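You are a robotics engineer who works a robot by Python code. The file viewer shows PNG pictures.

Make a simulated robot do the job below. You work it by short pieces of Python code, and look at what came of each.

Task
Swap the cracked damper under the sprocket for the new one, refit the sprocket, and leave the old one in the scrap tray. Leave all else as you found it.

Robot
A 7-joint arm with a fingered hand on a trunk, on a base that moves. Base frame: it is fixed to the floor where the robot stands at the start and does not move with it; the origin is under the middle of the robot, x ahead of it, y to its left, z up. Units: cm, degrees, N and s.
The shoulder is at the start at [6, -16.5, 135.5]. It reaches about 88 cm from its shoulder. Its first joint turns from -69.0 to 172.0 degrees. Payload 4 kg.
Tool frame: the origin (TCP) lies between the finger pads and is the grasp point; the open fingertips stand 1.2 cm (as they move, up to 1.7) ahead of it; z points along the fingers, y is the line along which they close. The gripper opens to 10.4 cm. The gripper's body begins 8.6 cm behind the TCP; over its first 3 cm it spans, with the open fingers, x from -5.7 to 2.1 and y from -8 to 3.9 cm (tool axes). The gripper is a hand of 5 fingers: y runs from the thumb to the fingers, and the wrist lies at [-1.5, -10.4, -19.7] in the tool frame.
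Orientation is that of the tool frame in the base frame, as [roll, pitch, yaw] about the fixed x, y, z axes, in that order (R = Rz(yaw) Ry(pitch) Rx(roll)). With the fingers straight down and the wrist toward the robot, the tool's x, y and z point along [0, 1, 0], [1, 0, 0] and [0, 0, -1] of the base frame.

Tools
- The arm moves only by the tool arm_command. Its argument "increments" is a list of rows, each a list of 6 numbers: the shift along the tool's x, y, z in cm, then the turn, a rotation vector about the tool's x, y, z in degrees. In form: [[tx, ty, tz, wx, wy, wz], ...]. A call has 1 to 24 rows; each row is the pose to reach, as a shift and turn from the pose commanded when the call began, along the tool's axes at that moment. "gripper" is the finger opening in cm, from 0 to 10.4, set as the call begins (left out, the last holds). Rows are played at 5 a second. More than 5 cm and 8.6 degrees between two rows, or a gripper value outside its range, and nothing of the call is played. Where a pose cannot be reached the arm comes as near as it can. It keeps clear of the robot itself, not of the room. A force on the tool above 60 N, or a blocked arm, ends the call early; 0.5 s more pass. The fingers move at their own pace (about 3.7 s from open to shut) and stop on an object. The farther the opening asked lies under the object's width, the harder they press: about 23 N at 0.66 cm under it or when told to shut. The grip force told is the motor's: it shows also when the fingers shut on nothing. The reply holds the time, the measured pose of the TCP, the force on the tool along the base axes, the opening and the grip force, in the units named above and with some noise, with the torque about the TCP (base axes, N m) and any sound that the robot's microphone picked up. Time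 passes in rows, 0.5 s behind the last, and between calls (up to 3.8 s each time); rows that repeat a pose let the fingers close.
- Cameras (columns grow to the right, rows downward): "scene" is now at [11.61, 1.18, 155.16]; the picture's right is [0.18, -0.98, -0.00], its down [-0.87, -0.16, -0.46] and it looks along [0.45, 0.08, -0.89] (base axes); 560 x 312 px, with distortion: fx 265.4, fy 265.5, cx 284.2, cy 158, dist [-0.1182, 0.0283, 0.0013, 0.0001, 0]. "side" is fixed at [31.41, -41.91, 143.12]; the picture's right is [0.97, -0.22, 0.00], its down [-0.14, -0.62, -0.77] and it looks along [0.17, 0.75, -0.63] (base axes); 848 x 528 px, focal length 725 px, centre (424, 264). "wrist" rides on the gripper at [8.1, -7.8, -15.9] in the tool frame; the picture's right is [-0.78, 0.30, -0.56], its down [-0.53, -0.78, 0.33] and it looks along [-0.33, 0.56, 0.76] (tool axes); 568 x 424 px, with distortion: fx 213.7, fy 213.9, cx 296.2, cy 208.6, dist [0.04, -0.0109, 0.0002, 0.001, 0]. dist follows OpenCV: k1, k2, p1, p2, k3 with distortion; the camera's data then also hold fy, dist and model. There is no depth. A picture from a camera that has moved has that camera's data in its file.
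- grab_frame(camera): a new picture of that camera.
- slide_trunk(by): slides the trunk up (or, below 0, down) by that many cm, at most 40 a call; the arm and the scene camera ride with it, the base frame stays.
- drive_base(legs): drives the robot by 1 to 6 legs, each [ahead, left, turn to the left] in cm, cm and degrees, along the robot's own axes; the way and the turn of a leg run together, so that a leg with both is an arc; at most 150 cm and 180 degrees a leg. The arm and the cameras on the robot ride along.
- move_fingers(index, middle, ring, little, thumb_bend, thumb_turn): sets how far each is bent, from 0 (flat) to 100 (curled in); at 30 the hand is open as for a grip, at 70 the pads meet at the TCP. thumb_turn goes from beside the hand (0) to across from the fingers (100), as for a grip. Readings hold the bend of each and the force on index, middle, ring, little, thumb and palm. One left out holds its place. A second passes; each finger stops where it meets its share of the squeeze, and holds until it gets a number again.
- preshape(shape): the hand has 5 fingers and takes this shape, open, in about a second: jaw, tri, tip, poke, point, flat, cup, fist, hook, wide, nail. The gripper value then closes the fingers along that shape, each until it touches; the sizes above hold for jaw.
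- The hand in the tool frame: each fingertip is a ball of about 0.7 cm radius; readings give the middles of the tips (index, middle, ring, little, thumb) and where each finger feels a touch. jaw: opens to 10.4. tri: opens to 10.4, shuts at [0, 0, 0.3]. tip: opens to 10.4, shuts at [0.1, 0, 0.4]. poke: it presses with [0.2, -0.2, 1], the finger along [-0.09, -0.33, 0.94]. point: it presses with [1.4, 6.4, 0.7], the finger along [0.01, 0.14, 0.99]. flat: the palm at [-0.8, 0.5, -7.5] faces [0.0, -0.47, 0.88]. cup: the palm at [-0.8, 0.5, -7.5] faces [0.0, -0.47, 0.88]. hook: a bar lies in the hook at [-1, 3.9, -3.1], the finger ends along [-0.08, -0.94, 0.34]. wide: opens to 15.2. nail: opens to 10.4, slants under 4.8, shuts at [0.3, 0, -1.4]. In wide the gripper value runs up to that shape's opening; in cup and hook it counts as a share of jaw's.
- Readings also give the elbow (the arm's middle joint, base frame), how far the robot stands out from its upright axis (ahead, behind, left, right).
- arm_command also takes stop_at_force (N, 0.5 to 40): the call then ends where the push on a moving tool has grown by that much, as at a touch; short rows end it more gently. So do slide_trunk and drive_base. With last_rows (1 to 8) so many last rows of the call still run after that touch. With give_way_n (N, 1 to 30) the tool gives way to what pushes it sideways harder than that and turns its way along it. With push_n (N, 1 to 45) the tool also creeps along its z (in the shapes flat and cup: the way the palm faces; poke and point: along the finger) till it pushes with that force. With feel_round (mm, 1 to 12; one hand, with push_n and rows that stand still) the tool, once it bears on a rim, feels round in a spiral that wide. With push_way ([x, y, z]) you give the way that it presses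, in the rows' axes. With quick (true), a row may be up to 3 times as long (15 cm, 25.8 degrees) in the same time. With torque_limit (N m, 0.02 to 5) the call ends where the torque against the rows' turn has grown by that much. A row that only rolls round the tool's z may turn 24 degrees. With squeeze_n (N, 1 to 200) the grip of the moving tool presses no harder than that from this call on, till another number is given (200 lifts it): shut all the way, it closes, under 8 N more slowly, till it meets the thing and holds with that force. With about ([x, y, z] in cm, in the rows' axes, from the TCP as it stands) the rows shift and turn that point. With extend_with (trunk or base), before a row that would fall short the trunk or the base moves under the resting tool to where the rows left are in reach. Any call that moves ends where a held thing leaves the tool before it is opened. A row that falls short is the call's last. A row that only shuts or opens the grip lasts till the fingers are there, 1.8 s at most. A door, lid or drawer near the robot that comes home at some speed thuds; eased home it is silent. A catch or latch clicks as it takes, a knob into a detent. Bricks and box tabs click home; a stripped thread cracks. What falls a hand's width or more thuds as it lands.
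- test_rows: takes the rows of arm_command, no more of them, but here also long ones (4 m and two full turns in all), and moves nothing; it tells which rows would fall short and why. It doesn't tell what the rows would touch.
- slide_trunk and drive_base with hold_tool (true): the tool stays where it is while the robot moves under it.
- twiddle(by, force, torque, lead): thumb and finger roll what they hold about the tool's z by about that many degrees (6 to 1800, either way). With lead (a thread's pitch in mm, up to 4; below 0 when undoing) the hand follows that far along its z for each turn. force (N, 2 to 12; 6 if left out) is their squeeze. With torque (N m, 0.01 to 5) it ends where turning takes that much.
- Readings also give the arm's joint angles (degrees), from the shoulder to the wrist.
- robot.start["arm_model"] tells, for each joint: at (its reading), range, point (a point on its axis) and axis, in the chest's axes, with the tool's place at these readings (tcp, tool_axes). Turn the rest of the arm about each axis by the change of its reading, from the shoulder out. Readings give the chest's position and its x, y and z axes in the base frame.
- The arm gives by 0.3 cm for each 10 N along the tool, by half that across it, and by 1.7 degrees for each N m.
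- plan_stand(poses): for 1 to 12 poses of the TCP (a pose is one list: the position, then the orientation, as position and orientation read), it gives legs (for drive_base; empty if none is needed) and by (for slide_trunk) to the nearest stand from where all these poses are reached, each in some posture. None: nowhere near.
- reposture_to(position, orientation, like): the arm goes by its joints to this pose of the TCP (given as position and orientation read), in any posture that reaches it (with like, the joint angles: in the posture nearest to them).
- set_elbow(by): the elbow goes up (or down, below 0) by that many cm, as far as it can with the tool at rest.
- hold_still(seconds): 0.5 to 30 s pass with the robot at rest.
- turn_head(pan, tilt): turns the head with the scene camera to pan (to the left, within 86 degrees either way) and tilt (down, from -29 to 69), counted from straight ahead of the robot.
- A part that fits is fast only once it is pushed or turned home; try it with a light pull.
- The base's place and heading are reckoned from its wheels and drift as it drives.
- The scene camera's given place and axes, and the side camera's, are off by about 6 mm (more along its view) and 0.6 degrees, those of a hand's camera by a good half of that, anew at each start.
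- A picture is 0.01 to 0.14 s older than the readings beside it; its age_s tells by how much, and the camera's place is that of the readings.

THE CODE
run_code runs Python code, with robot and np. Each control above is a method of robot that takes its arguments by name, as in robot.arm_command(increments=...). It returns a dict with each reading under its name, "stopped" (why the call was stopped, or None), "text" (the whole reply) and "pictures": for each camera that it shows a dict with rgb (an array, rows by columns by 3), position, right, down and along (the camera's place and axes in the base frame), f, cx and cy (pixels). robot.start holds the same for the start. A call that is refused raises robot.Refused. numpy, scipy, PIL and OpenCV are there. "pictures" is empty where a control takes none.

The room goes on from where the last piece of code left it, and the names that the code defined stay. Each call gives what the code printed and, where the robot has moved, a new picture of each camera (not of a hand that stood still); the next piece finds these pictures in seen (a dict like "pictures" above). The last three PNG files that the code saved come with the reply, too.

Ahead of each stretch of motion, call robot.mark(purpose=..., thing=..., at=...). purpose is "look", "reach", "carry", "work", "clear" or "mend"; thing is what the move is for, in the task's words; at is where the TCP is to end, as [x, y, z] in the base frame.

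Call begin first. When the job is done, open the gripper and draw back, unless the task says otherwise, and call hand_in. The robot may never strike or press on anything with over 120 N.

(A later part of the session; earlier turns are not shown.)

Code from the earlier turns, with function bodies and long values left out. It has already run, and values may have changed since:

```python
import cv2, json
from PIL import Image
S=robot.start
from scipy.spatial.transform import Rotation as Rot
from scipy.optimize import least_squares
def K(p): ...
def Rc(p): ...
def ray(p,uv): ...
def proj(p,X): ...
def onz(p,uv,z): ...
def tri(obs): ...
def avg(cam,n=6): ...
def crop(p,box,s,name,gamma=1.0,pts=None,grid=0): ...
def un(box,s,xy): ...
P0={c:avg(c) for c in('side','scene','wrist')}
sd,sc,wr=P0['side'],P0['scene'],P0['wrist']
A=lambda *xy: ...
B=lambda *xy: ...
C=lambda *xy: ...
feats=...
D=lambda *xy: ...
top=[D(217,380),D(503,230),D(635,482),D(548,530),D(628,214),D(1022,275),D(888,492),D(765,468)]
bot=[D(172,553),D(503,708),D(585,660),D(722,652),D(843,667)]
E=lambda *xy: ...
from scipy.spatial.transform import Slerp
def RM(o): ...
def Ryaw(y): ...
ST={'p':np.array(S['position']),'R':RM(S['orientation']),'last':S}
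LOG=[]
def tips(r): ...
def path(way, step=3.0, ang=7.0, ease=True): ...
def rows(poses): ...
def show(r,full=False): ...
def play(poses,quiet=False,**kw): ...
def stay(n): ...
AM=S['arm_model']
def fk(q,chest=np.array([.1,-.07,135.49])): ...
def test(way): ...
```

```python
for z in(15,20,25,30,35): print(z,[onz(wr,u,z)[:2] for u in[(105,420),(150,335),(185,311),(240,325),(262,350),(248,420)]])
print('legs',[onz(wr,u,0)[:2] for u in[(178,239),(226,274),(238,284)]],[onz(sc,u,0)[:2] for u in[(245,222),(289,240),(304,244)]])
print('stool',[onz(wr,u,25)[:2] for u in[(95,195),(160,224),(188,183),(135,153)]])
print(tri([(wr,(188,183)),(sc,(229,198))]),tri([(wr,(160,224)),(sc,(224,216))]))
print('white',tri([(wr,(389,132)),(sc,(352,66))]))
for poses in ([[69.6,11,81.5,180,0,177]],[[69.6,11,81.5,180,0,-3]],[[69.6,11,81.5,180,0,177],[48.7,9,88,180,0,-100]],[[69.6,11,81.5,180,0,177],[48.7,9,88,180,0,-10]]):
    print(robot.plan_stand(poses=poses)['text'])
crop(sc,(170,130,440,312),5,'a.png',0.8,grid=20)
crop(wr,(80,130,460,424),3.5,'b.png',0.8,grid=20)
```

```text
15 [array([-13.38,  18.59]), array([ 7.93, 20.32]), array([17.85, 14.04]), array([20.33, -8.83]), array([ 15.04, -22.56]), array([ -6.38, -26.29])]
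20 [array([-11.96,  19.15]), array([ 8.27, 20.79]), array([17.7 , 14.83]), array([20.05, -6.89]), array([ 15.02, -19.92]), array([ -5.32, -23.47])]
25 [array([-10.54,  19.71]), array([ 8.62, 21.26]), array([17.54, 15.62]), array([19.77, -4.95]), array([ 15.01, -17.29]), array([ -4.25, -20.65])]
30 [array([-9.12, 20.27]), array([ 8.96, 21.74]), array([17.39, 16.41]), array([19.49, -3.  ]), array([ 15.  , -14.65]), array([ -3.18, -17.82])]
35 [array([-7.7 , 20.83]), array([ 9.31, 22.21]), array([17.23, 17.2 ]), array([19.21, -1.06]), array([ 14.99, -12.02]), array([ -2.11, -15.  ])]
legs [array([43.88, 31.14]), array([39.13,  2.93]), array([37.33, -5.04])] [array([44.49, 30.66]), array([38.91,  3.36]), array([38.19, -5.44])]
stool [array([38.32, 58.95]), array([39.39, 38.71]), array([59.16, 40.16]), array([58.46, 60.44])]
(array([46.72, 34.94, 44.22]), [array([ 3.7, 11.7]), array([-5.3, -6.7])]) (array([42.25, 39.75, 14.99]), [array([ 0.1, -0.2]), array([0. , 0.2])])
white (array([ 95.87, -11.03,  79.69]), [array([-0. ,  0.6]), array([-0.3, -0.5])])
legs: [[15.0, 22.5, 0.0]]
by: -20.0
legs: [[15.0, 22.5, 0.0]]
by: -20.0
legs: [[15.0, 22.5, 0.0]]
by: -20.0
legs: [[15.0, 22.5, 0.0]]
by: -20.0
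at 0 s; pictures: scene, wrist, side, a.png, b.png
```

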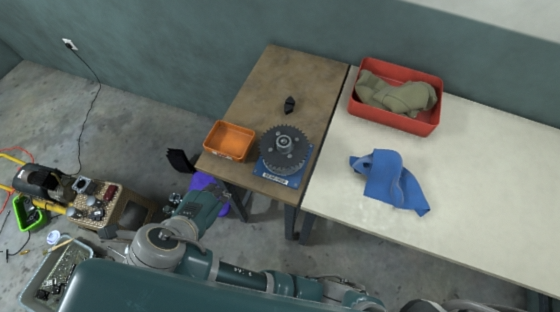

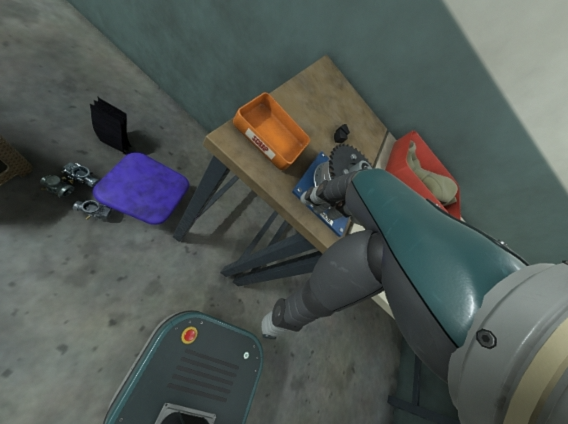

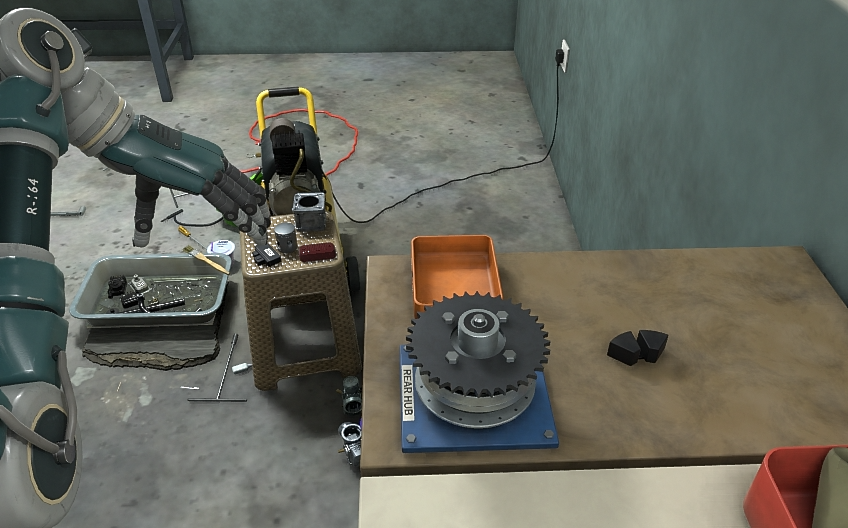

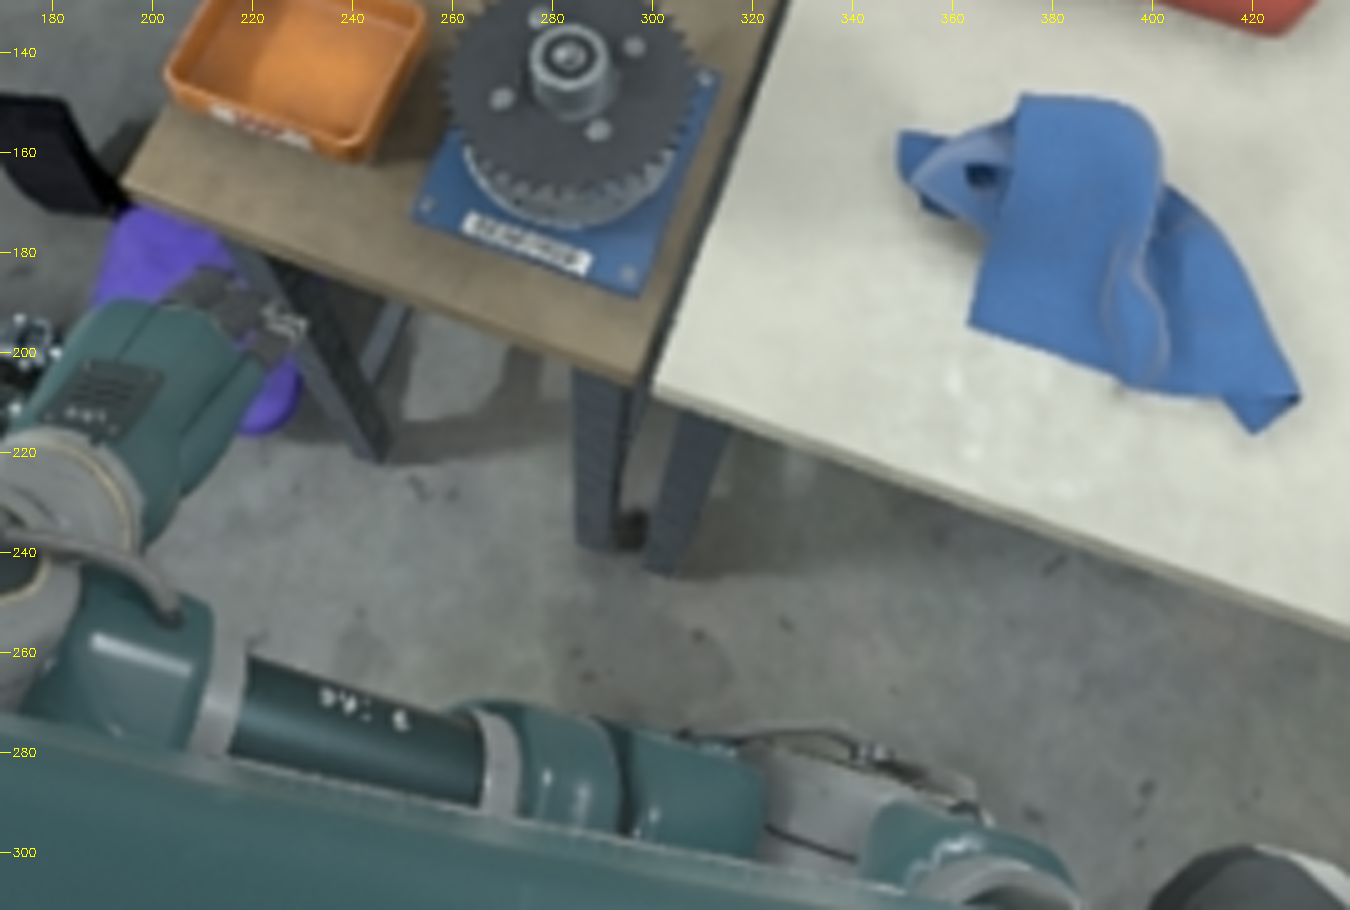

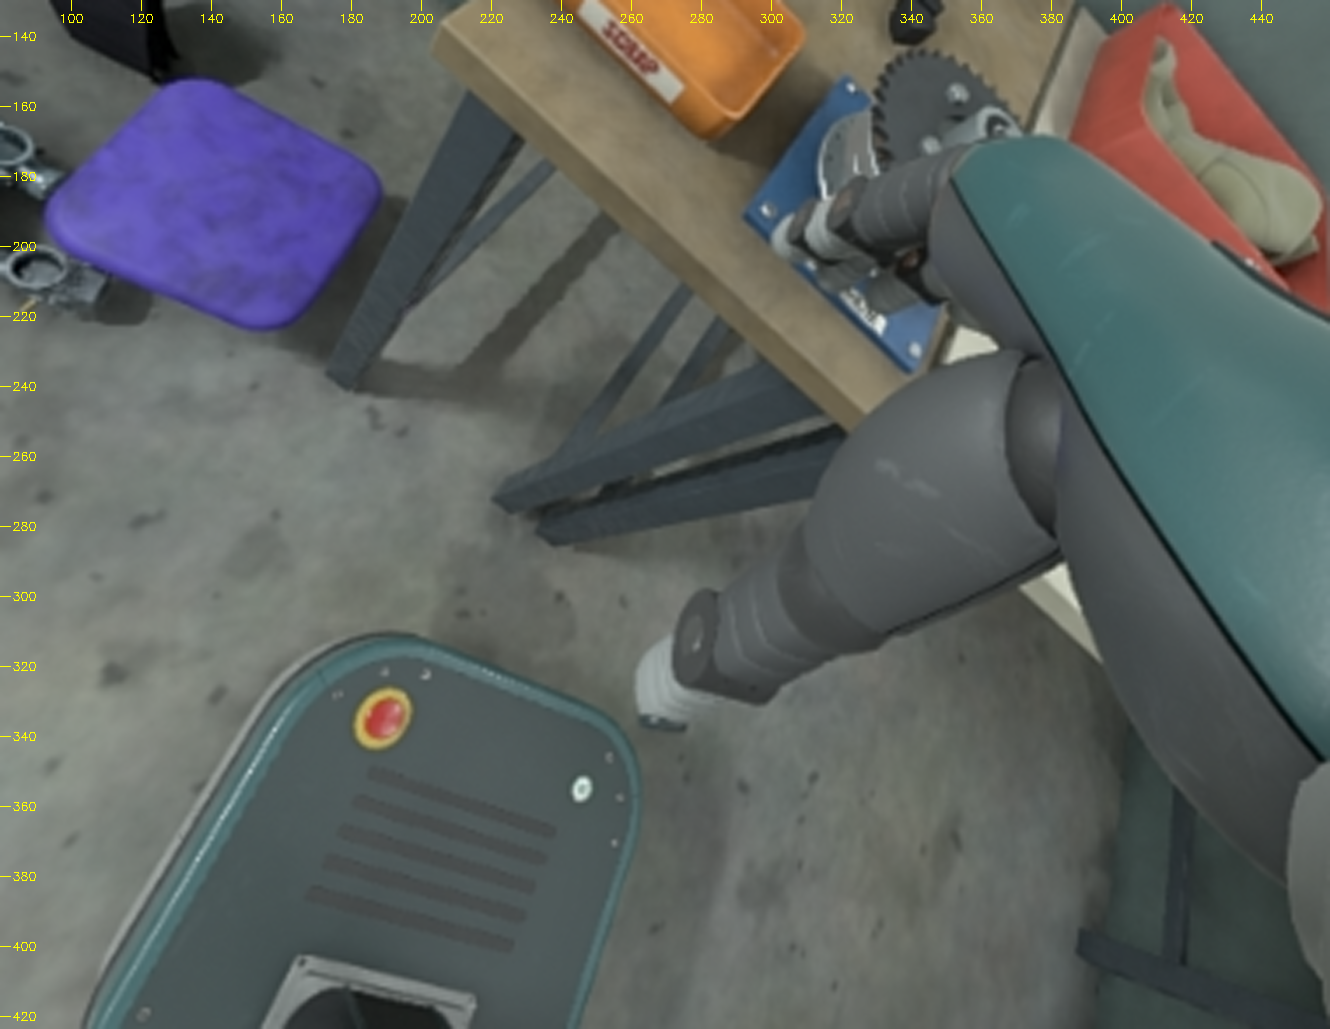

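```python
AX=[np.array(a)/np.linalg.norm(a) for a in AM['axis']];PT=[np.array(p) for p in AM['point']]
SK=[np.array([[0,-a[2],a[1]],[a[2],0,-a[0]],[-a[1],a[0],0]]) for a in AX];SK2=[k@k for k in SK]
TA=np.array(AM['tool_axes']).T;TC=np.array(AM['tcp']);Q0=np.array(AM['at']);RG=np.array(AM['range'])
def fk(q,chest):
    R=np.eye(3);t=np.zeros(3);pts=[];d=np.radians(q-Q0)
    for i in range(7):
        pts.append(R@PT[i]+t+chest);Ri=np.eye(3)+np.sin(d[i])*SK[i]+(1-np.cos(d[i]))*SK2[i]
        t=t+R@(PT[i]-Ri@PT[i]);R=R@Ri
    return R@TC+t+chest,R@TA,pts
def ik(p,R,chest,q0,m=4):
    def f(q):
        a,b,_=fk(q,chest);return np.r_[a-p,(b-R).ravel()*20,(q-q0)*0.002]
    s=least_squares(f,np.clip(q0,RG[:,0]+m+.1,RG[:,1]-m-.1),bounds=(RG[:,0]+m,RG[:,1]-m),max_nfev=40)
    return s.x,np.linalg.norm(s.fun[:12])
import time;t0=time.time()
for stand in [(0,0,0),(12,15,0),(12,15,-12),(12,15,-20),(12,22,-15),(12,5,-15)]:
    ch=np.array([.1,-.07,135.49])+stand;out=[]
    for p in([48.7,9,88],[69.6,11,81.5]):
        q90,e=ik(np.array(p),Ryaw(90),ch,np.array([30,10,-50,70,-30,-70,50.]));rg=[]
        for sg in(-1,1):
            q=q90;last=90 if e<.2 else None
            for y in range(90+15*sg,90+200*sg,15*sg):
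                q,e2=ik(np.array(p),Ryaw(y),ch,q)
                if e2>.2:break
                last=y
            rg.append(last)
        out.append((rg,np.round(q90)))
    print(stand,out,time.time()-t0)
print([onz(wr,u,0)[:2] for u in[(108,215),(75,210),(42,185),(20,175)]],[onz(sc,u,0)[:2] for u in[(155,205),(135,235),(90,255),(60,310)]])
```

```text
(0, 0, 0) [([-15, 270], array([ 18.,   3., -49.,  92., -13., -77.,  51.])), ([None, None], array([ 55., -19., -63.,   7.,  14., -31.,  53.]))] 0.45784592628479004
(12, 15, 0) [([0, 285], array([ -0.,  32., -48., 122., -10., -76.,  57.])), ([0, 195], array([ 24.,  14., -43.,  75.,   1., -57.,  44.]))] 1.0953693389892578
(12, 15, -12) [([30, 285], array([  6.,  28., -41., 138.,  -2., -98.,  48.])), ([0, 240], array([ 27.,  16., -38.,  94.,   6., -76.,  39.]))] 1.670994520187378
(12, 15, -20) [([None, None], array([   3.,  -10.,  -21.,  140.,  -22., -111.,    5.])), ([30, 285], array([ 31.,  14., -34., 101.,   8., -88.,  36.]))] 1.9762852191925049
(12, 22, -15) [([None, None], array([ -0.,  28., -20., 140.,   9., -97.,  34.])), ([0, 270], array([ 24.,  22., -29., 100.,  12., -78.,  31.]))] 2.3486270904541016
(12, 5, -15) [([60, 285], array([  12.,    7.,  -51.,  132.,  -16., -110.,   44.])), ([30, 225], array([ 31.,   2., -41.,  89.,  -3., -83.,  41.]))] 2.8341140747070312
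[array([40.04, 58.68]), array([36.45, 67.87]), array([39.5 , 81.13]), array([39.29, 87.79])] [array([43.84, 88.55]), array([23.78, 93.81]), array([  6.66, 116.88]), array([-24.46, 120.61])]
at 0 s; pictures: none, as the robot has not moved
```

```python
robot.mark(purpose='reach',thing='sprocket',at=[48.7,8.9,91])
r=robot.drive_base(legs=[[11,15,0]]); show(r,True)
r=robot.preshape(shape='tri'); show(r,True)
ST['p']=np.array(r['position']);ST['R']=RM(r['orientation'])
def snap(n=5,cams=('side','scene','wrist')):
    out={};ps=[];os_=[]
    for c in cams:
        ims=[];cp=[]
        for i in range(n):
            r=robot.grab_frame(camera=c);p=r['pictures'][c];ims.append(np.asarray(p['rgb'],float));cp.append(np.r_[p['position'],p['right'],p['down'],p['along']])
            if 'position' in r: ps.append(r['position']);os_.append(RM(r['orientation']))
        p=dict(p);p['rgb']=np.mean(ims,0);m=np.mean(cp,0);p['position'],p['right'],p['down'],p['along']=m[:3],m[3:6],m[6:9],m[9:];out[c]=p
    if ps: out['p']=np.mean(ps,0);out['R']=Rot.from_matrix(os_).mean().as_matrix()
    out['r']=r
    return out
P1=snap(); print(P1['r']['text'],P1.get('p'))
```

```text
time: 2.0
position: [33.1, 36.21, 98.11]
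orientation: [-179.9, 0.1, 90.0]
ft_force: [-0.4, 0.7, -0.2]
ft_torque: [-0.03, -0.01, -0.02]
finger_gap: 10.37
finger_force: 0.0
shape: jaw
bend: [30.0, 30.0, 30.0, 30.0, 30.0, 97.0]
finger forces: [0.1, 0.0, 0.0, 0.1, 0.0, 0.1]
fingertips: [[0.67, 5.87, 0.28], [-1.09, 5.88, 0.39], [-2.79, 5.92, 0.02], [-4.22, 5.64, -1.87], [0.11, -5.87, 0.22]]
joint angles: [6.3, -11.0, -82.8, 110.0, -34.8, -112.5, 66.7]
elbow: [20.53, 6.37, 102.79]
trunk travel left (down, up): [-85.0, 6.0]
robot x, y, heading: [10.59, 14.74, 0.2]
stands out: [30.2, 24.0, 25.1, 24.0]
chest position: [10.66, 14.6, 135.45]
chest axes: [[1.0, 0.0001, -0.0009], [-0.0001, 1.0, -0.0004], [0.0009, 0.0004, 1.0]]
head pan, tilt: [10.3, 62.7]
time: 2.9
position: [33.08, 36.2, 98.14]
orientation: [-179.9, 0.1, 90.0]
ft_force: [-0.4, -0.8, 0.6]
ft_torque: [0.0, 0.0, 0.01]
finger_gap: 10.19
finger_force: 0.0
shape: tri
bend: [31.0, 30.0, 91.0, 92.0, 30.0, 97.0]
finger forces: [0.1, 0.1, 0.0, 0.1, 0.1, 0.0]
fingertips: [[0.8, 5.78, 0.26], [-0.9, 5.85, 0.38], [-2.5, -0.73, -4.92], [-3.72, -0.96, -5.63], [0.11, -5.87, 0.22]]
joint angles: [6.3, -11.0, -82.8, 110.0, -34.8, -112.5, 66.7]
elbow: [20.53, 6.37, 102.79]
trunk travel left (down, up): [-85.0, 6.0]
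robot x, y, heading: [10.62, 14.78, 0.2]
stands out: [30.2, 24.0, 25.0, 24.0]
chest position: [10.64, 14.59, 135.45]
chest axes: [[1.0, 0.0001, -0.0006], [-0.0001, 1.0, 0.0], [0.0006, 0.0, 1.0]]
head pan, tilt: [10.3, 62.7]
taken None
at 3 s; pictures: scene, wrist, side
```

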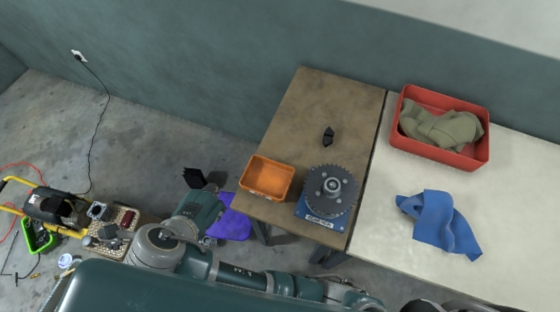

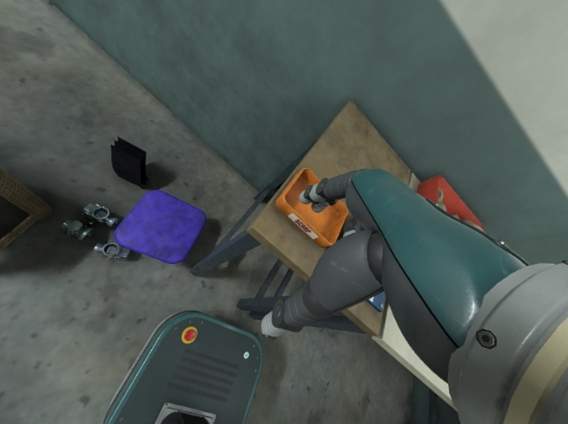

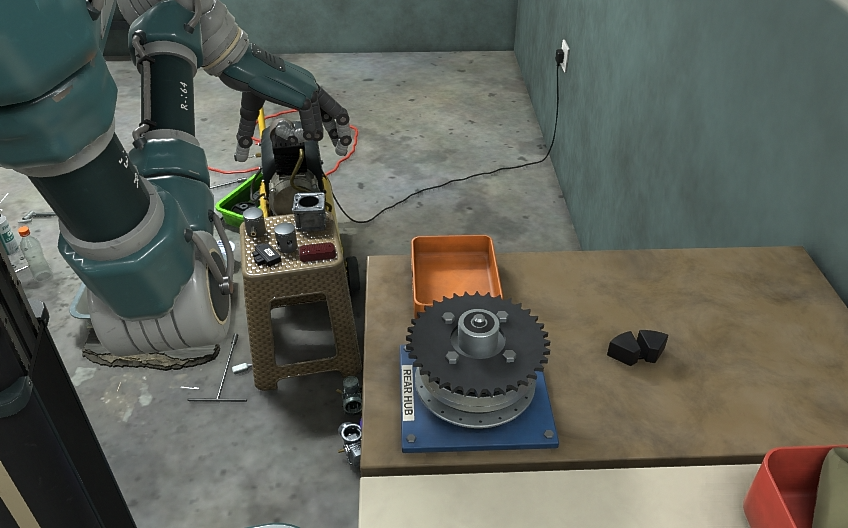

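```python
robot.mark(purpose='reach',thing='sprocket',at=[48.7,8.9,91])
ps=path([([47.5,11,98],Ryaw(90)),([48.7,8.9,96],Ryaw(90))],step=3.2)
print(robot.test_rows(increments=rows(ps))['text'])
r=play(ps,gripper=6.8)
def snap(n=5,cams=('side','scene','wrist')):
    out={}
    for c in cams:
        ims=[];cp=[]
        for i in range(n):
            p=robot.grab_frame(camera=c)['pictures'][c];ims.append(np.asarray(p['rgb'],float));cp.append(np.r_[p['position'],p['right'],p['down'],p['along']])
        p=dict(p);p['rgb']=np.mean(ims,0);m=np.mean(cp,0);p['position'],p['right'],p['down'],p['along']=m[:3],m[3:6],m[6:9],m[9:];out[c]=p
    out['r']=ST['last'];return out
P2=snap()
crop(P2['wrist'],(150,150,400,400),5,'a.png',0.7,grid=20,pts=proj(P2['wrist'],tips(r)))
crop(P2['side'],(395,220,565,400),7,'b.png',0.7,grid=10,pts=proj(P2['side'],tips(r)))
```

```text
every row is in reach
fingertips at the last pose, as now bent (base frame): [[54.5, 9.7, 95.7], [54.6, 8.0, 95.6], [48.0, 6.4, 100.9], [47.8, 5.2, 101.5], [42.8, 8.9, 95.7]]
time: 6.3
position: [48.61, 8.81, 95.98]
orientation: [-179.9, 0.0, 90.0]
ft_force: [0.0, 0.9, 0.1]
ft_torque: [0.0, 0.04, -0.01]
finger_gap: 6.81
finger_force: 0.0
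shape: tri
bend: [44.0, 44.0, 95.0, 96.0, 44.0, 99.0]
finger forces: [0.0, 0.0, 0.1, 0.1, 0.0, 0.0]
fingertips: [[0.94, 4.03, 0.47], [-1.0, 4.1, 0.41], [-2.48, -0.73, -5.5], [-3.71, -0.85, -6.24], [-0.05, -4.16, 0.32]]
joint angles: [10.2, 33.6, -49.6, 131.9, -1.4, -90.0, 57.2]
elbow: [23.08, -19.84, 106.9]
joints allow a turn about the tool's z of: [70.0, -270.0]
chest position: [10.79, 14.33, 135.5]
stopped: None
at 6 s; pictures: scene, wrist, side, a.png, b.png
```

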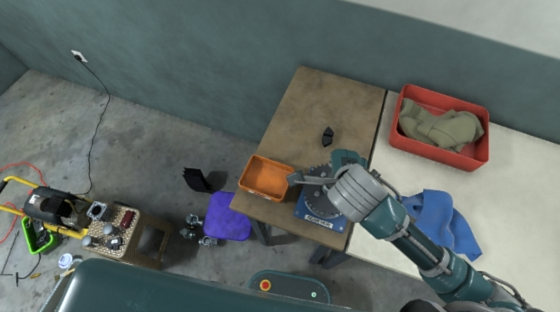

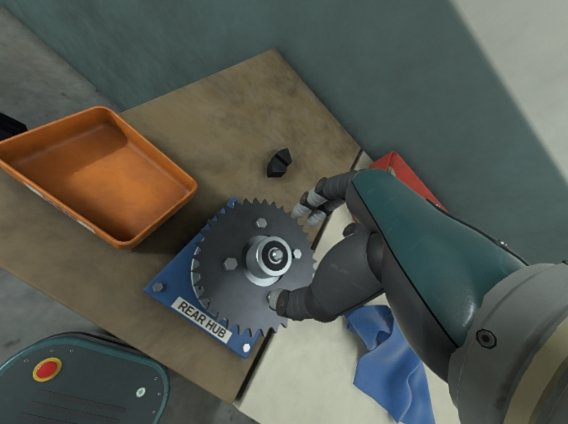

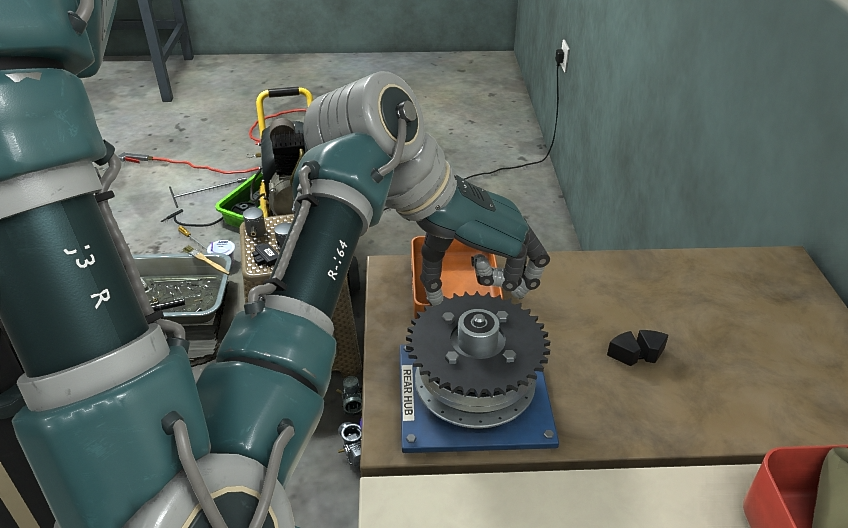

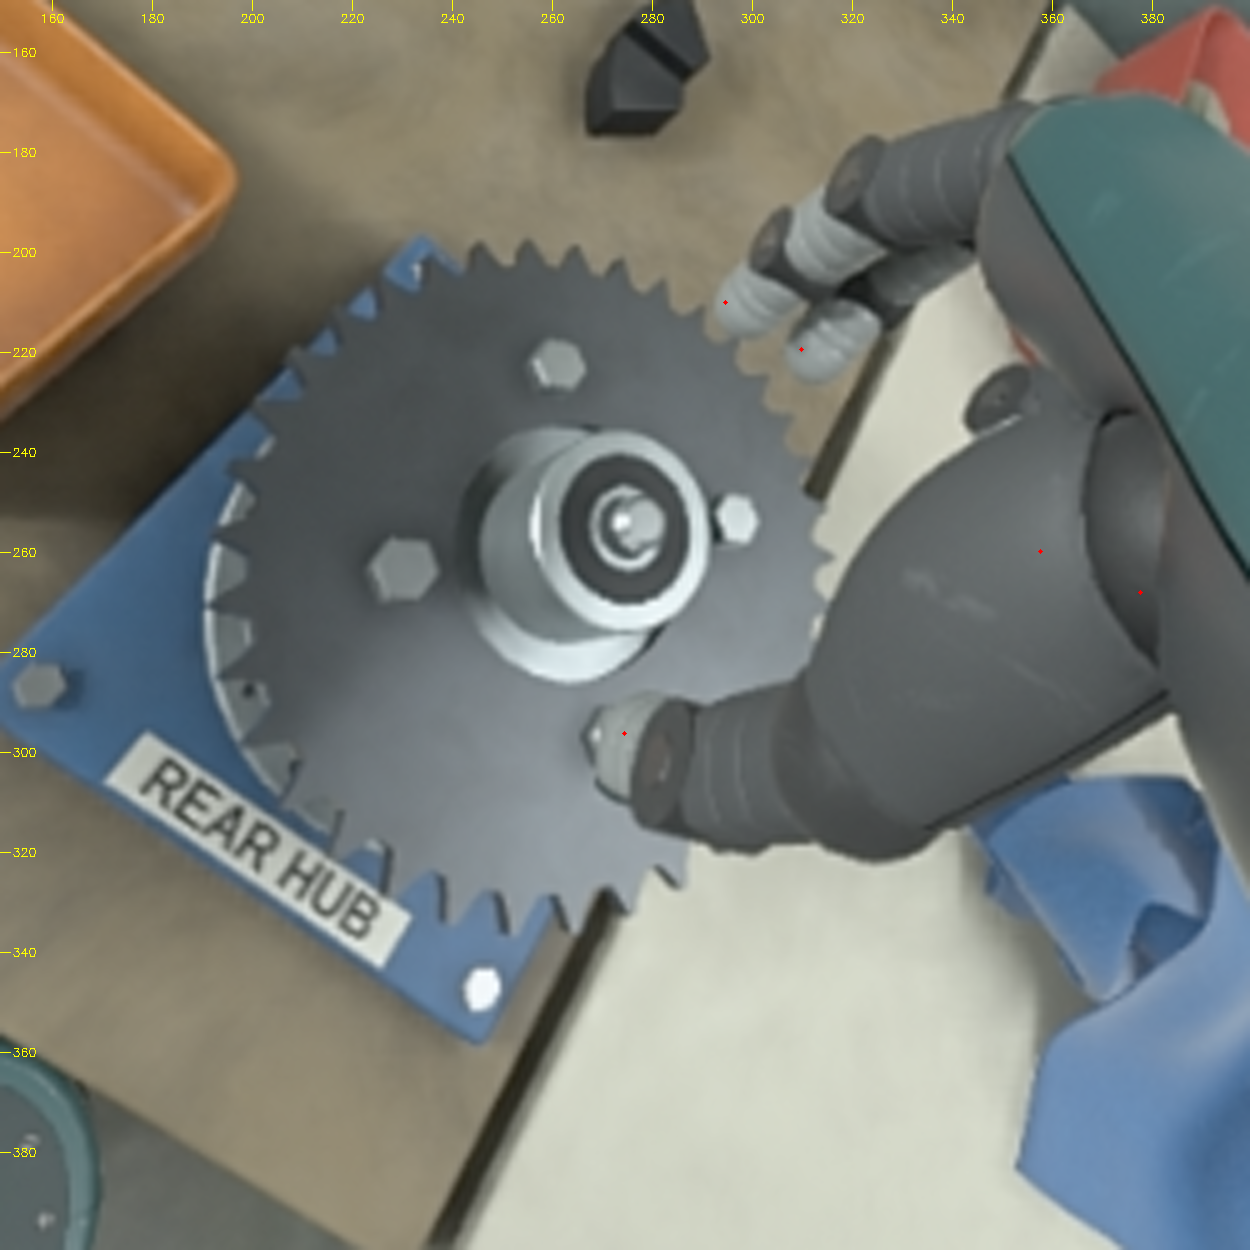

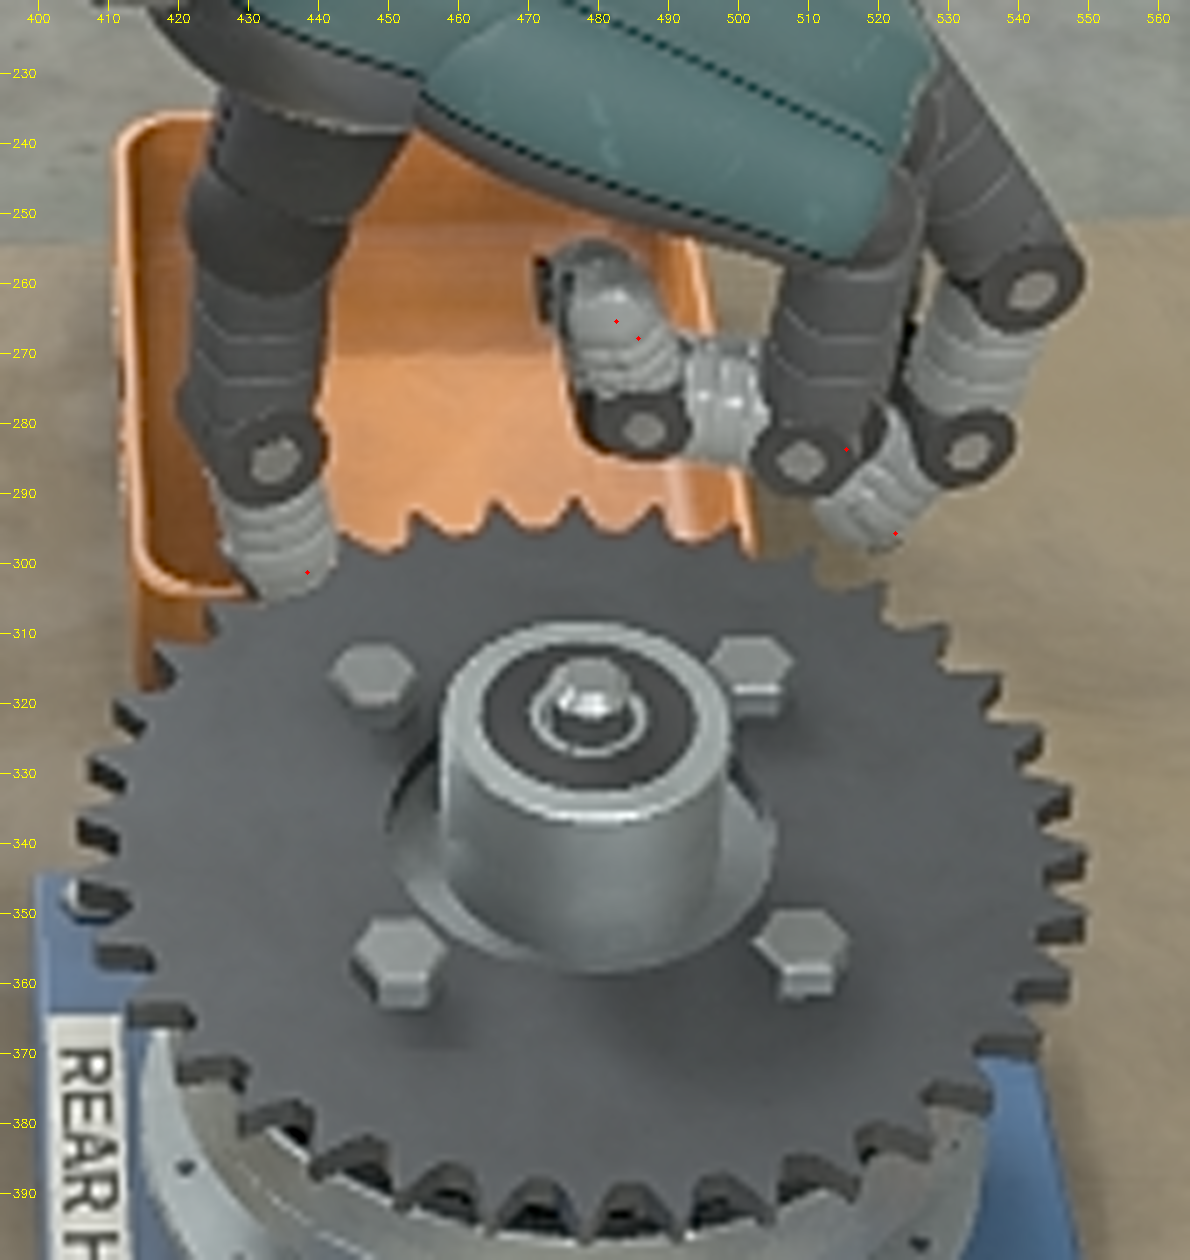

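```python
crop(P2['wrist'],(260,142,300,182),24,'a.png',0.5,grid=10)
crop(P1['scene'],(230,110,380,260),8,'b.png',0.7,grid=10)
crop(P2['wrist'],(0,30,400,424),3,'c.png',0.7,grid=20)
```

```text
at 6 s; pictures: a.png, b.png, c.png
```

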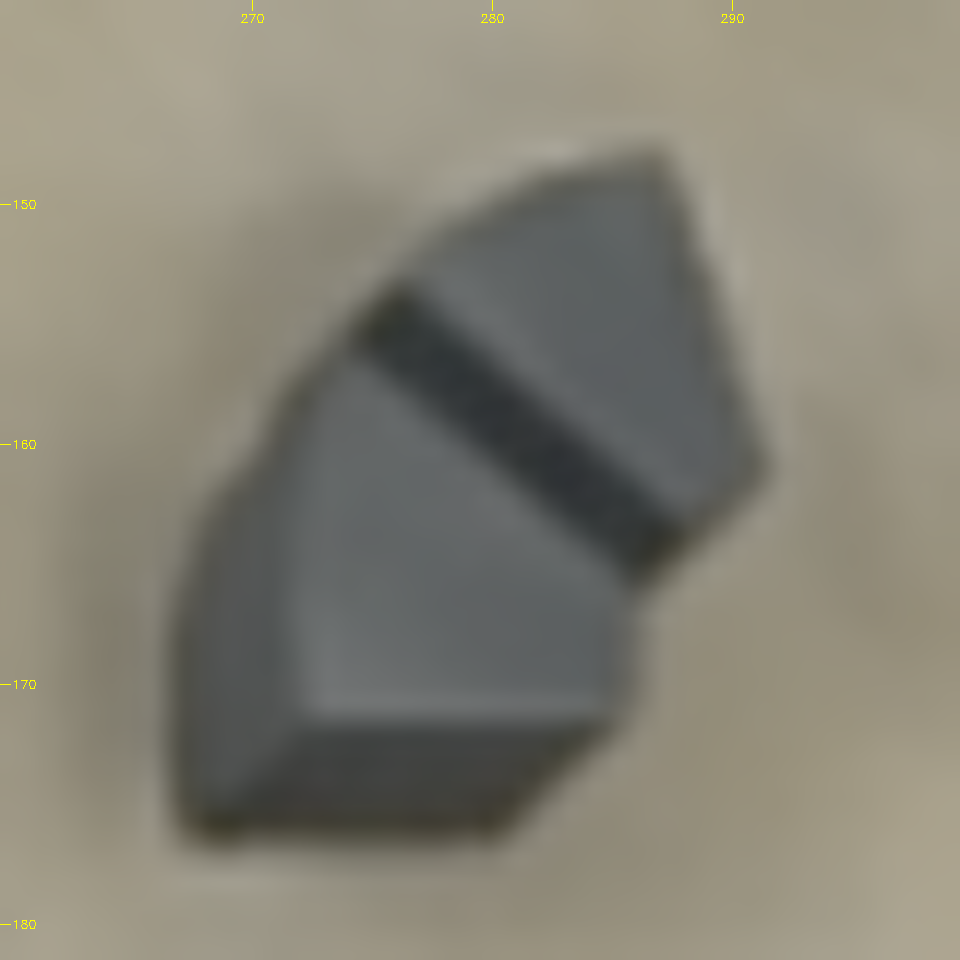

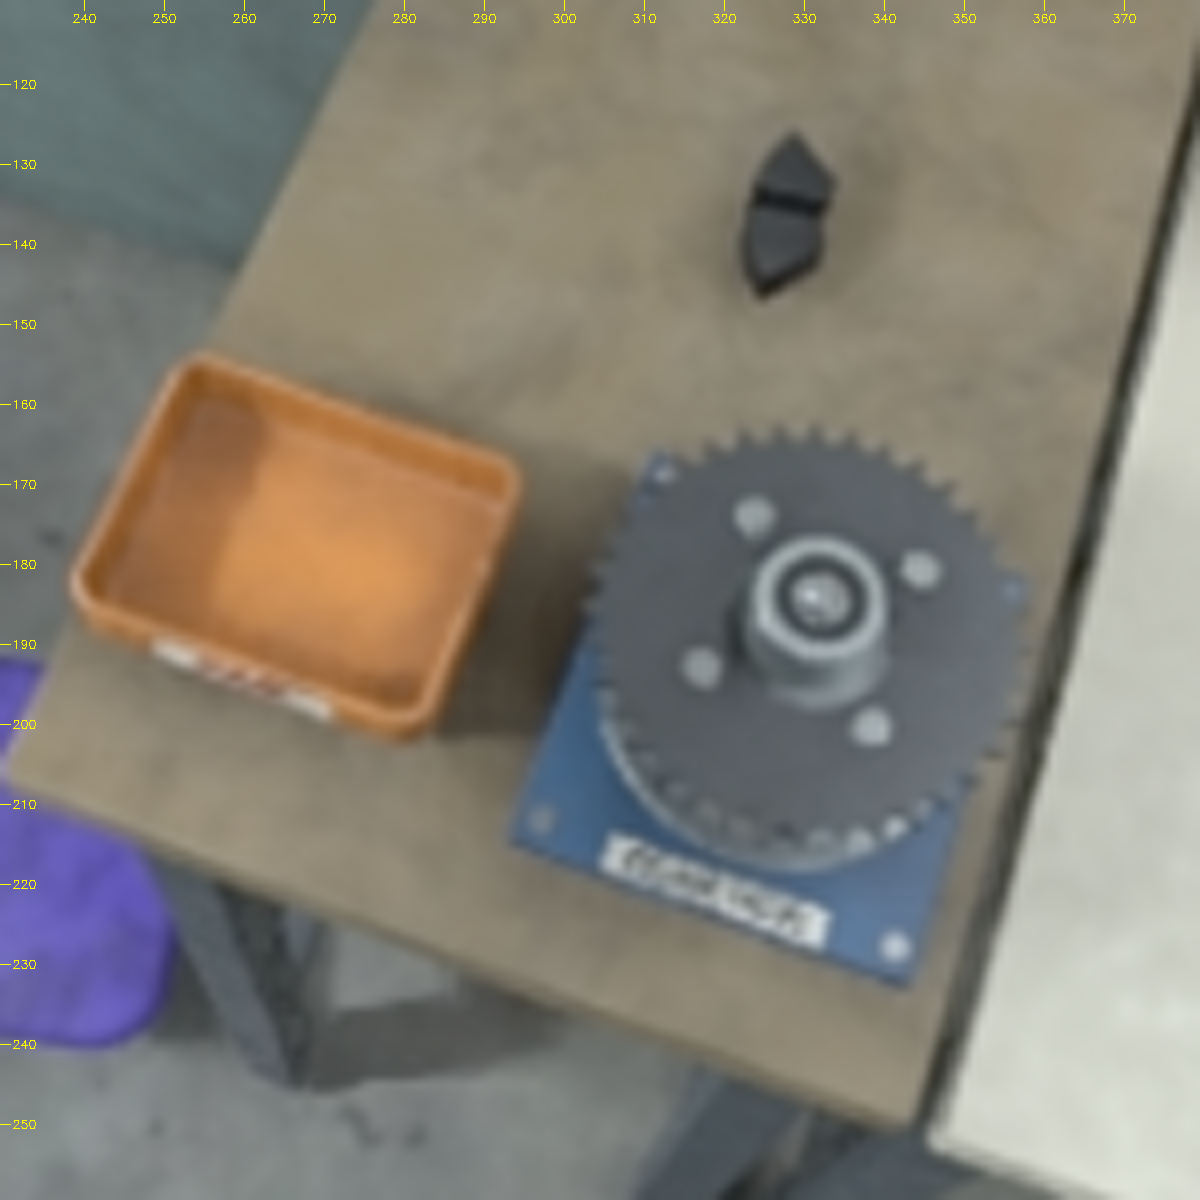

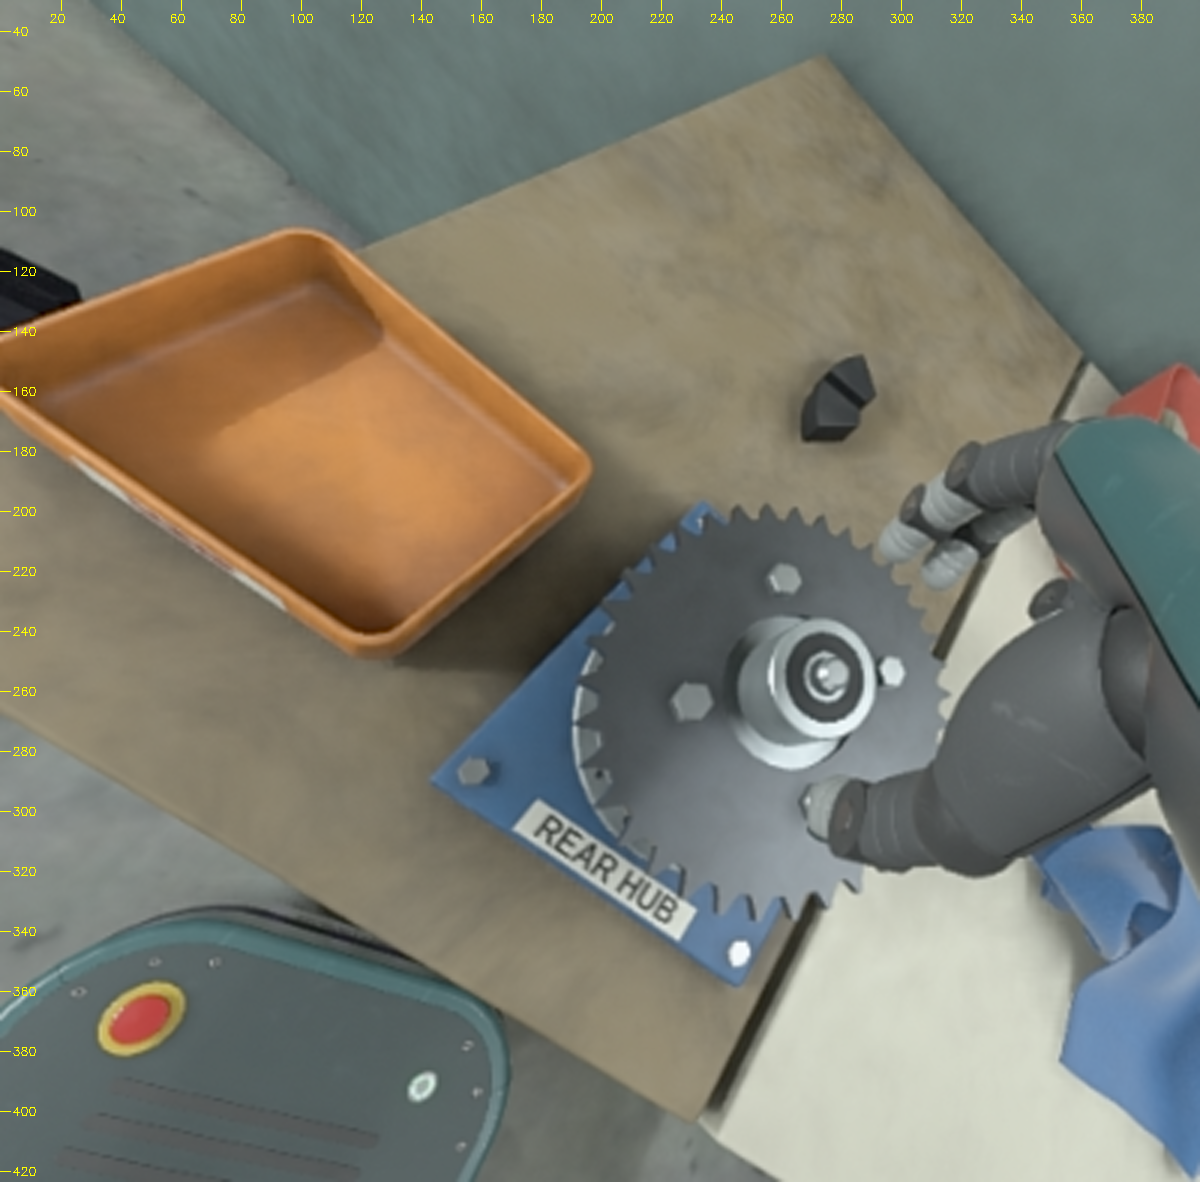

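```python
VIEW={'sd':(P0['side'],'side',0),'sc0':(P0['scene'],'scene',1),'w0':(P0['wrist'],'wrist',1),'sc1':(P1['scene'],'scene',0),'w1':(P1['wrist'],'wrist',0),'w2':(P2['wrist'],'wrist',0)}
W2=lambda *xy:un((150,150),5,xy);W2d=lambda *xy:un((260,142),24,xy);S1=lambda *xy:un((230,110),8,xy);W2c=lambda *xy:un((0,30),3,xy)
OBS={
'boss':{'sd':E(589.5,297),'w2':W2(625,528),'sc1':S1(820,598),'sc0':B(750,491)},
'axle':{'sd':E(591,260),'w2':W2(641,522)},
'sb1':{'sd':E(399,529),'sc0':B(797,607),'sc1':S1(871,726)},
'sb2':{'sd':E(802,519),'sc0':B(854,472),'sc1':S1(921,568),'w2':W2(738,518)},
'sb3':{'sd':E(751,243),'sc0':B(705,427),'sc1':S1(754,515),'w2':W2(562,363)},
'sb4':{'sd':E(373,254),'sc0':B(643,555),'sc1':S1(702,666),'w2':W2(407,569)},
'bNR':{'sd':E(112,1105),'sc0':B(846,838),'sc1':S1(895,946),'w2':W2(483,989),'w0':C(728,897)},
'bNL':{'sc0':B(523,725),'sc1':S1(541,819),'w2':W2(41,685),'w0':C(478,659)},
'bFR':{'sd':E(1076,1075),'sc0':B(968,524)},
'pNR':{'sd':E(51,1181),'w2':W2(480,1045),'sc1':S1(910,985),'sc0':B(864,870)},
'pNL':{'sd':E(35,457),'w2':W2c(433,779),'sc1':S1(506,840)},
'lab1':{'sd':E(48,595),'w2':W2(104,781)},'lab2':{'sd':E(122,594),'w2':W2(148,731)},'lab3':{'sd':E(134,985),'w2':W2(411,917)},'lab4':{'sd':E(57,988),'w2':W2(382,968)},
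'tNL':{'sd':(367.5,256),'sc0':B(33,688),'w0':(205,137),'sc1':S1(0,770),'w1':(247.5,229)},
'tNR':{'sd':(360,469),'sc0':B(857,1003),'sc1':S1(912,1122),'w2':W2c(696,1121),'w1':(379.5,337)},
'tFL':{'sd':(804,246.5),'sc0':(269,43),'w0':(326,55),'w2':W2c(823,55),'w1':(350,100),'sc1':(301,65.5)},
'd0':{'sd':top[0],'w2':W2d(305,720)},'d3':{'sd':top[3],'w2':W2d(628,718)},'d4':{'sd':top[4],'w2':W2d(400,272)},'d5':{'sd':top[5],'w2':W2d(663,140),'sc1':S1(795,129)},'d6':{'sd':top[6],'w2':W2d(775,472)},'d7':{'sd':top[7],'w2':W2d(692,535)},
'e0':{'sd':bot[0],'w2':W2d(175,848)},'e3':{'sd':bot[1],'w2':W2d(505,840)},
}
ZG=[['sb1','sb2','sb3','sb4'],['bNR','bNL','bFR'],['pNR','pNL','lab1','lab2','lab3','lab4'],['tNL','tNR','tFL','e0','e3'],['d0','d3','d4','d5','d6','d7']]
XG=[['boss','axle'],['d0','e0'],['d3','e3']]
KN=[('sd',tips(P2['r'])[4],(436,298.5),0),('sd',tips(P2['r'])[1],(519,292),0),('sd',tips(S)[4],(141.5,240.5),1),
    ('w2',tips(P2['r'])[0],(298.2,210.3),0),('w2',tips(P2['r'])[1],(312.7,219.7),0),('w2',tips(P2['r'])[4],(277,299.5),0)]
CT=['side','scene','wrist'];PRI={'side':[.45,.45,.8,.4,.4,.4],'scene':[.45,.45,.8,.4,.4,.4],'wrist':[.25,.25,.4,.25,.25,.25]}
def corr(p,c,odo=None,e=None):
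    R=Rc(p).T;u,_,vt=np.linalg.svd(R);R=u@vt
    if e is not None: c=c+e
    t=p['position']+R@c[:3];R=R@Rot.from_rotvec(c[3:],degrees=True).as_matrix()
    if odo is not None:
        Z=Rot.from_euler('z',odo[2],degrees=True).as_matrix();t=Z@t+[odo[0],odo[1],0];R=Z@R
    q=dict(p);q['position']=t;q['right'],q['down'],q['along']=R.T;return q
def proj(p,X):
    X=np.atleast_2d(np.array(X,float)); c=(X-np.array(p['position']))@Rc(p).T
    x=c[:,0]/c[:,2];y=c[:,1]/c[:,2]
    if 'dist' in p:
        k1,k2,p1,p2,k3=p['dist'];r2=x*x+y*y;g=1+k1*r2+k2*r2*r2+k3*r2**3
        x,y=x*g+2*p1*x*y+p2*(r2+2*x*x),y*g+p1*(r2+2*y*y)+2*p2*x*y
    return np.c_[p['f']*x+p['cx'],p.get('fy',p['f'])*y+p['cy']]
def BA(verbose=True):
    global CAL,PTS,VC
    names=list(OBS);vn=list(VIEW);X0=np.array([tri([(VIEW[v][0],u) for v,u in OBS[n].items()])[0] for n in names]);nv=len(vn)
    byv={v:([i for i,n in enumerate(names) if v in OBS[n]],np.array([OBS[n][v] for n in names if v in OBS[n]])) for v in vn}
    def unpack(x):
        cal={c:x[6*i:6*i+6] for i,c in enumerate(CT)};odo=x[18:21];ev=x[21:21+6*nv].reshape(-1,6);X=x[21+6*nv:].reshape(-1,3)
        V={v:corr(VIEW[v][0],cal[VIEW[v][1]],odo if VIEW[v][2] else None,ev[i]) for i,v in enumerate(vn)}
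        return cal,odo,ev,X,V
    def f(x):
        cal,odo,ev,X,V=unpack(x);o=[cal[c]/PRI[c] for c in CT]+[odo/[.15,.15,.15],(ev/[.03,.03,.03,.05,.05,.05]).ravel()]
        for v in vn:
            if len(byv[v][0]): o.append((proj(V[v],X[byv[v][0]])-byv[v][1]).ravel()/.4)
        for g in ZG:
            z=X[[names.index(n) for n in g],2];o.append((z-z.mean())/.04)
        for g in XG:
            z=X[[names.index(n) for n in g],:2];o.append((z-z.mean(0)).ravel()/.04)
        for v,Xk,u,pre in KN:
            if pre: Xk=Rot.from_euler('z',odo[2],degrees=True).apply(Xk)+[odo[0],odo[1],0]
            o.append((proj(V[v],Xk)[0]-u)/1.5)
        return np.concatenate(o)
    s=least_squares(f,np.r_[np.zeros(21+6*nv),X0.ravel()],loss='soft_l1',f_scale=2)
    CAL,odo,ev,X,VC=unpack(s.x);PTS=dict(zip(names,X))
    cov=np.linalg.inv(s.jac.T@s.jac);sg=np.sqrt(np.diag(cov))
    print(CAL,odo,'cost',s.cost,len(s.fun)-len(s.x),'sig first pt',sg[21+6*nv:24+6*nv],'sig wrist',sg[12:18])
    if verbose:
        for n in names: print(n,PTS[n],{v:np.round(proj(VC[v],PTS[n])[0]-u,1).tolist() for v,u in OBS[n].items()})
    for v,Xk,u,pre in KN: print(v,proj(VC[v],Xk)[0]-u,end=';')
BA()
```

```text
{'side': array([ 0.51,  0.26, -0.63, -0.04, -0.14, -0.13]), 'scene': array([-0.13,  0.02, -0.43, -0.03, -0.39, -0.36]), 'wrist': array([-0.18, -0.04,  0.14,  0.28, -0.23,  0.25])} [-0.12 -0.16 -0.07] cost 68.02106433409341 130 sig first pt [0.08 0.08 0.11] sig wrist [0.1  0.08 0.11 0.12 0.15 0.15]
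boss [49.08  8.68 91.47] {'sd': [-0.2, 0.1], 'w2': [0.0, -0.2], 'sc1': [0.1, 0.0], 'sc0': [0.0, -0.3]}
axle [49.07  8.68 92.21] {'sd': [-0.2, 0.1], 'w2': [0.1, -0.2]}
sb1 [45.67  6.36 89.75] {'sd': [-0.0, -0.0], 'sc0': [-0.0, -0.1], 'sc1': [0.0, 0.1]}
sb2 [51.42  5.27 89.76] {'sd': [0.2, -0.0], 'sc0': [0.1, 0.1], 'sc1': [-0.1, 0.3], 'w2': [-0.1, 0.0]}
sb3 [52.46 11.01 89.75] {'sd': [0.2, -0.1], 'sc0': [0.0, -0.3], 'sc1': [0.1, -0.2], 'w2': [-0.2, 0.4]}
sb4 [46.72 12.06 89.74] {'sd': [0.1, -0.1], 'sc0': [0.2, -0.1], 'sc1': [-0.0, 0.0], 'w2': [-0.0, 0.1]}
bNR [40.74  3.55 81.43] {'sd': [-0.0, -0.1], 'sc0': [-0.2, -0.1], 'sc1': [-0.2, 0.2], 'w2': [0.2, -0.2], 'w0': [0.0, 0.6]}
bNL [43.09 16.45 81.43] {'sc0': [0.1, -0.3], 'sc1': [0.0, -0.1], 'w2': [-0.1, -0.0], 'w0': [-0.0, 0.2]}
bFR [54.94  0.91 81.43] {'sd': [0.0, -0.0], 'sc0': [0.0, 0.1]}
pNR [39.65  2.78 80.97] {'sd': [-0.1, -0.3], 'w2': [0.9, 0.1], 'sc1': [-0.1, 0.0], 'sc0': [-0.6, 0.3]}
pNL [42.35 17.45 80.98] {'sd': [0.3, -0.5], 'w2': [-0.1, 0.5], 'sc1': [0.4, -0.4]}
lab1 [41.87 14.15 81.02] {'sd': [-0.1, 0.2], 'w2': [-0.1, -0.2]}
lab2 [43.09 13.89 81.02] {'sd': [0.0, 0.3], 'w2': [-0.2, -0.1]}
lab3 [41.57  5.96 81.01] {'sd': [-0.1, 0.1], 'w2': [-0.0, -0.2]}
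lab4 [40.4   6.15 81.02] {'sd': [-0.2, 0.2], 'w2': [-0.1, -0.3]}
tNL [41.43 36.47 79.82] {'sd': [-0.4, -0.2], 'sc0': [0.3, 0.5], 'w0': [-0.1, -0.1], 'sc1': [-0.3, 0.4], 'w1': [3.1, -0.9]}
tNR [35.14  2.01 79.84] {'sd': [0.4, -0.3], 'sc0': [0.2, -0.5], 'sc1': [-0.0, 0.2], 'w2': [0.4, 0.8], 'w1': [-1.1, -0.1]}
tFL [102.49  25.02  79.81] {'sd': [-0.3, -0.4], 'sc0': [0.2, 0.3], 'w0': [0.2, -0.5], 'w2': [0.8, 0.5], 'w1': [0.6, -0.0], 'sc1': [-0.7, -0.7]}
d0 [66.36 11.3  82.2 ] {'sd': [-0.1, -0.2], 'w2': [0.1, -0.3]}
d3 [68.32  9.06 82.21] {'sd': [0.1, -0.1], 'w2': [0.0, -0.2]}
d4 [70.58 12.3  82.23] {'sd': [0.1, 0.1], 'w2': [-0.2, 0.0]}
d5 [73.56 10.92 82.23] {'sd': [0.2, -0.1], 'w2': [-0.3, 0.4], 'sc1': [-0.1, 0.2]}
d6 [71.27  8.83 82.23] {'sd': [0.2, -0.2], 'w2': [-0.3, 0.5]}
d7 [70.33  9.25 82.23] {'sd': [-0.1, 0.3], 'w2': [-0.0, -0.3]}
e0 [66.37 11.34 79.9 ] {'sd': [0.0, 0.8], 'w2': [-0.4, -0.1]}
e3 [68.36  9.07 79.91] {'sd': [-0.0, 0.7], 'w2': [-0.8, -0.0]}
sd [-1.14 -0.73];sd [-0.88  0.56];sd [ 2.44 -1.04];w2 [-0.65  0.66];w2 [0.05 0.56];w2 [ 1.01 -1.41];
at 6 s; pictures: none, as the robot has not moved
```

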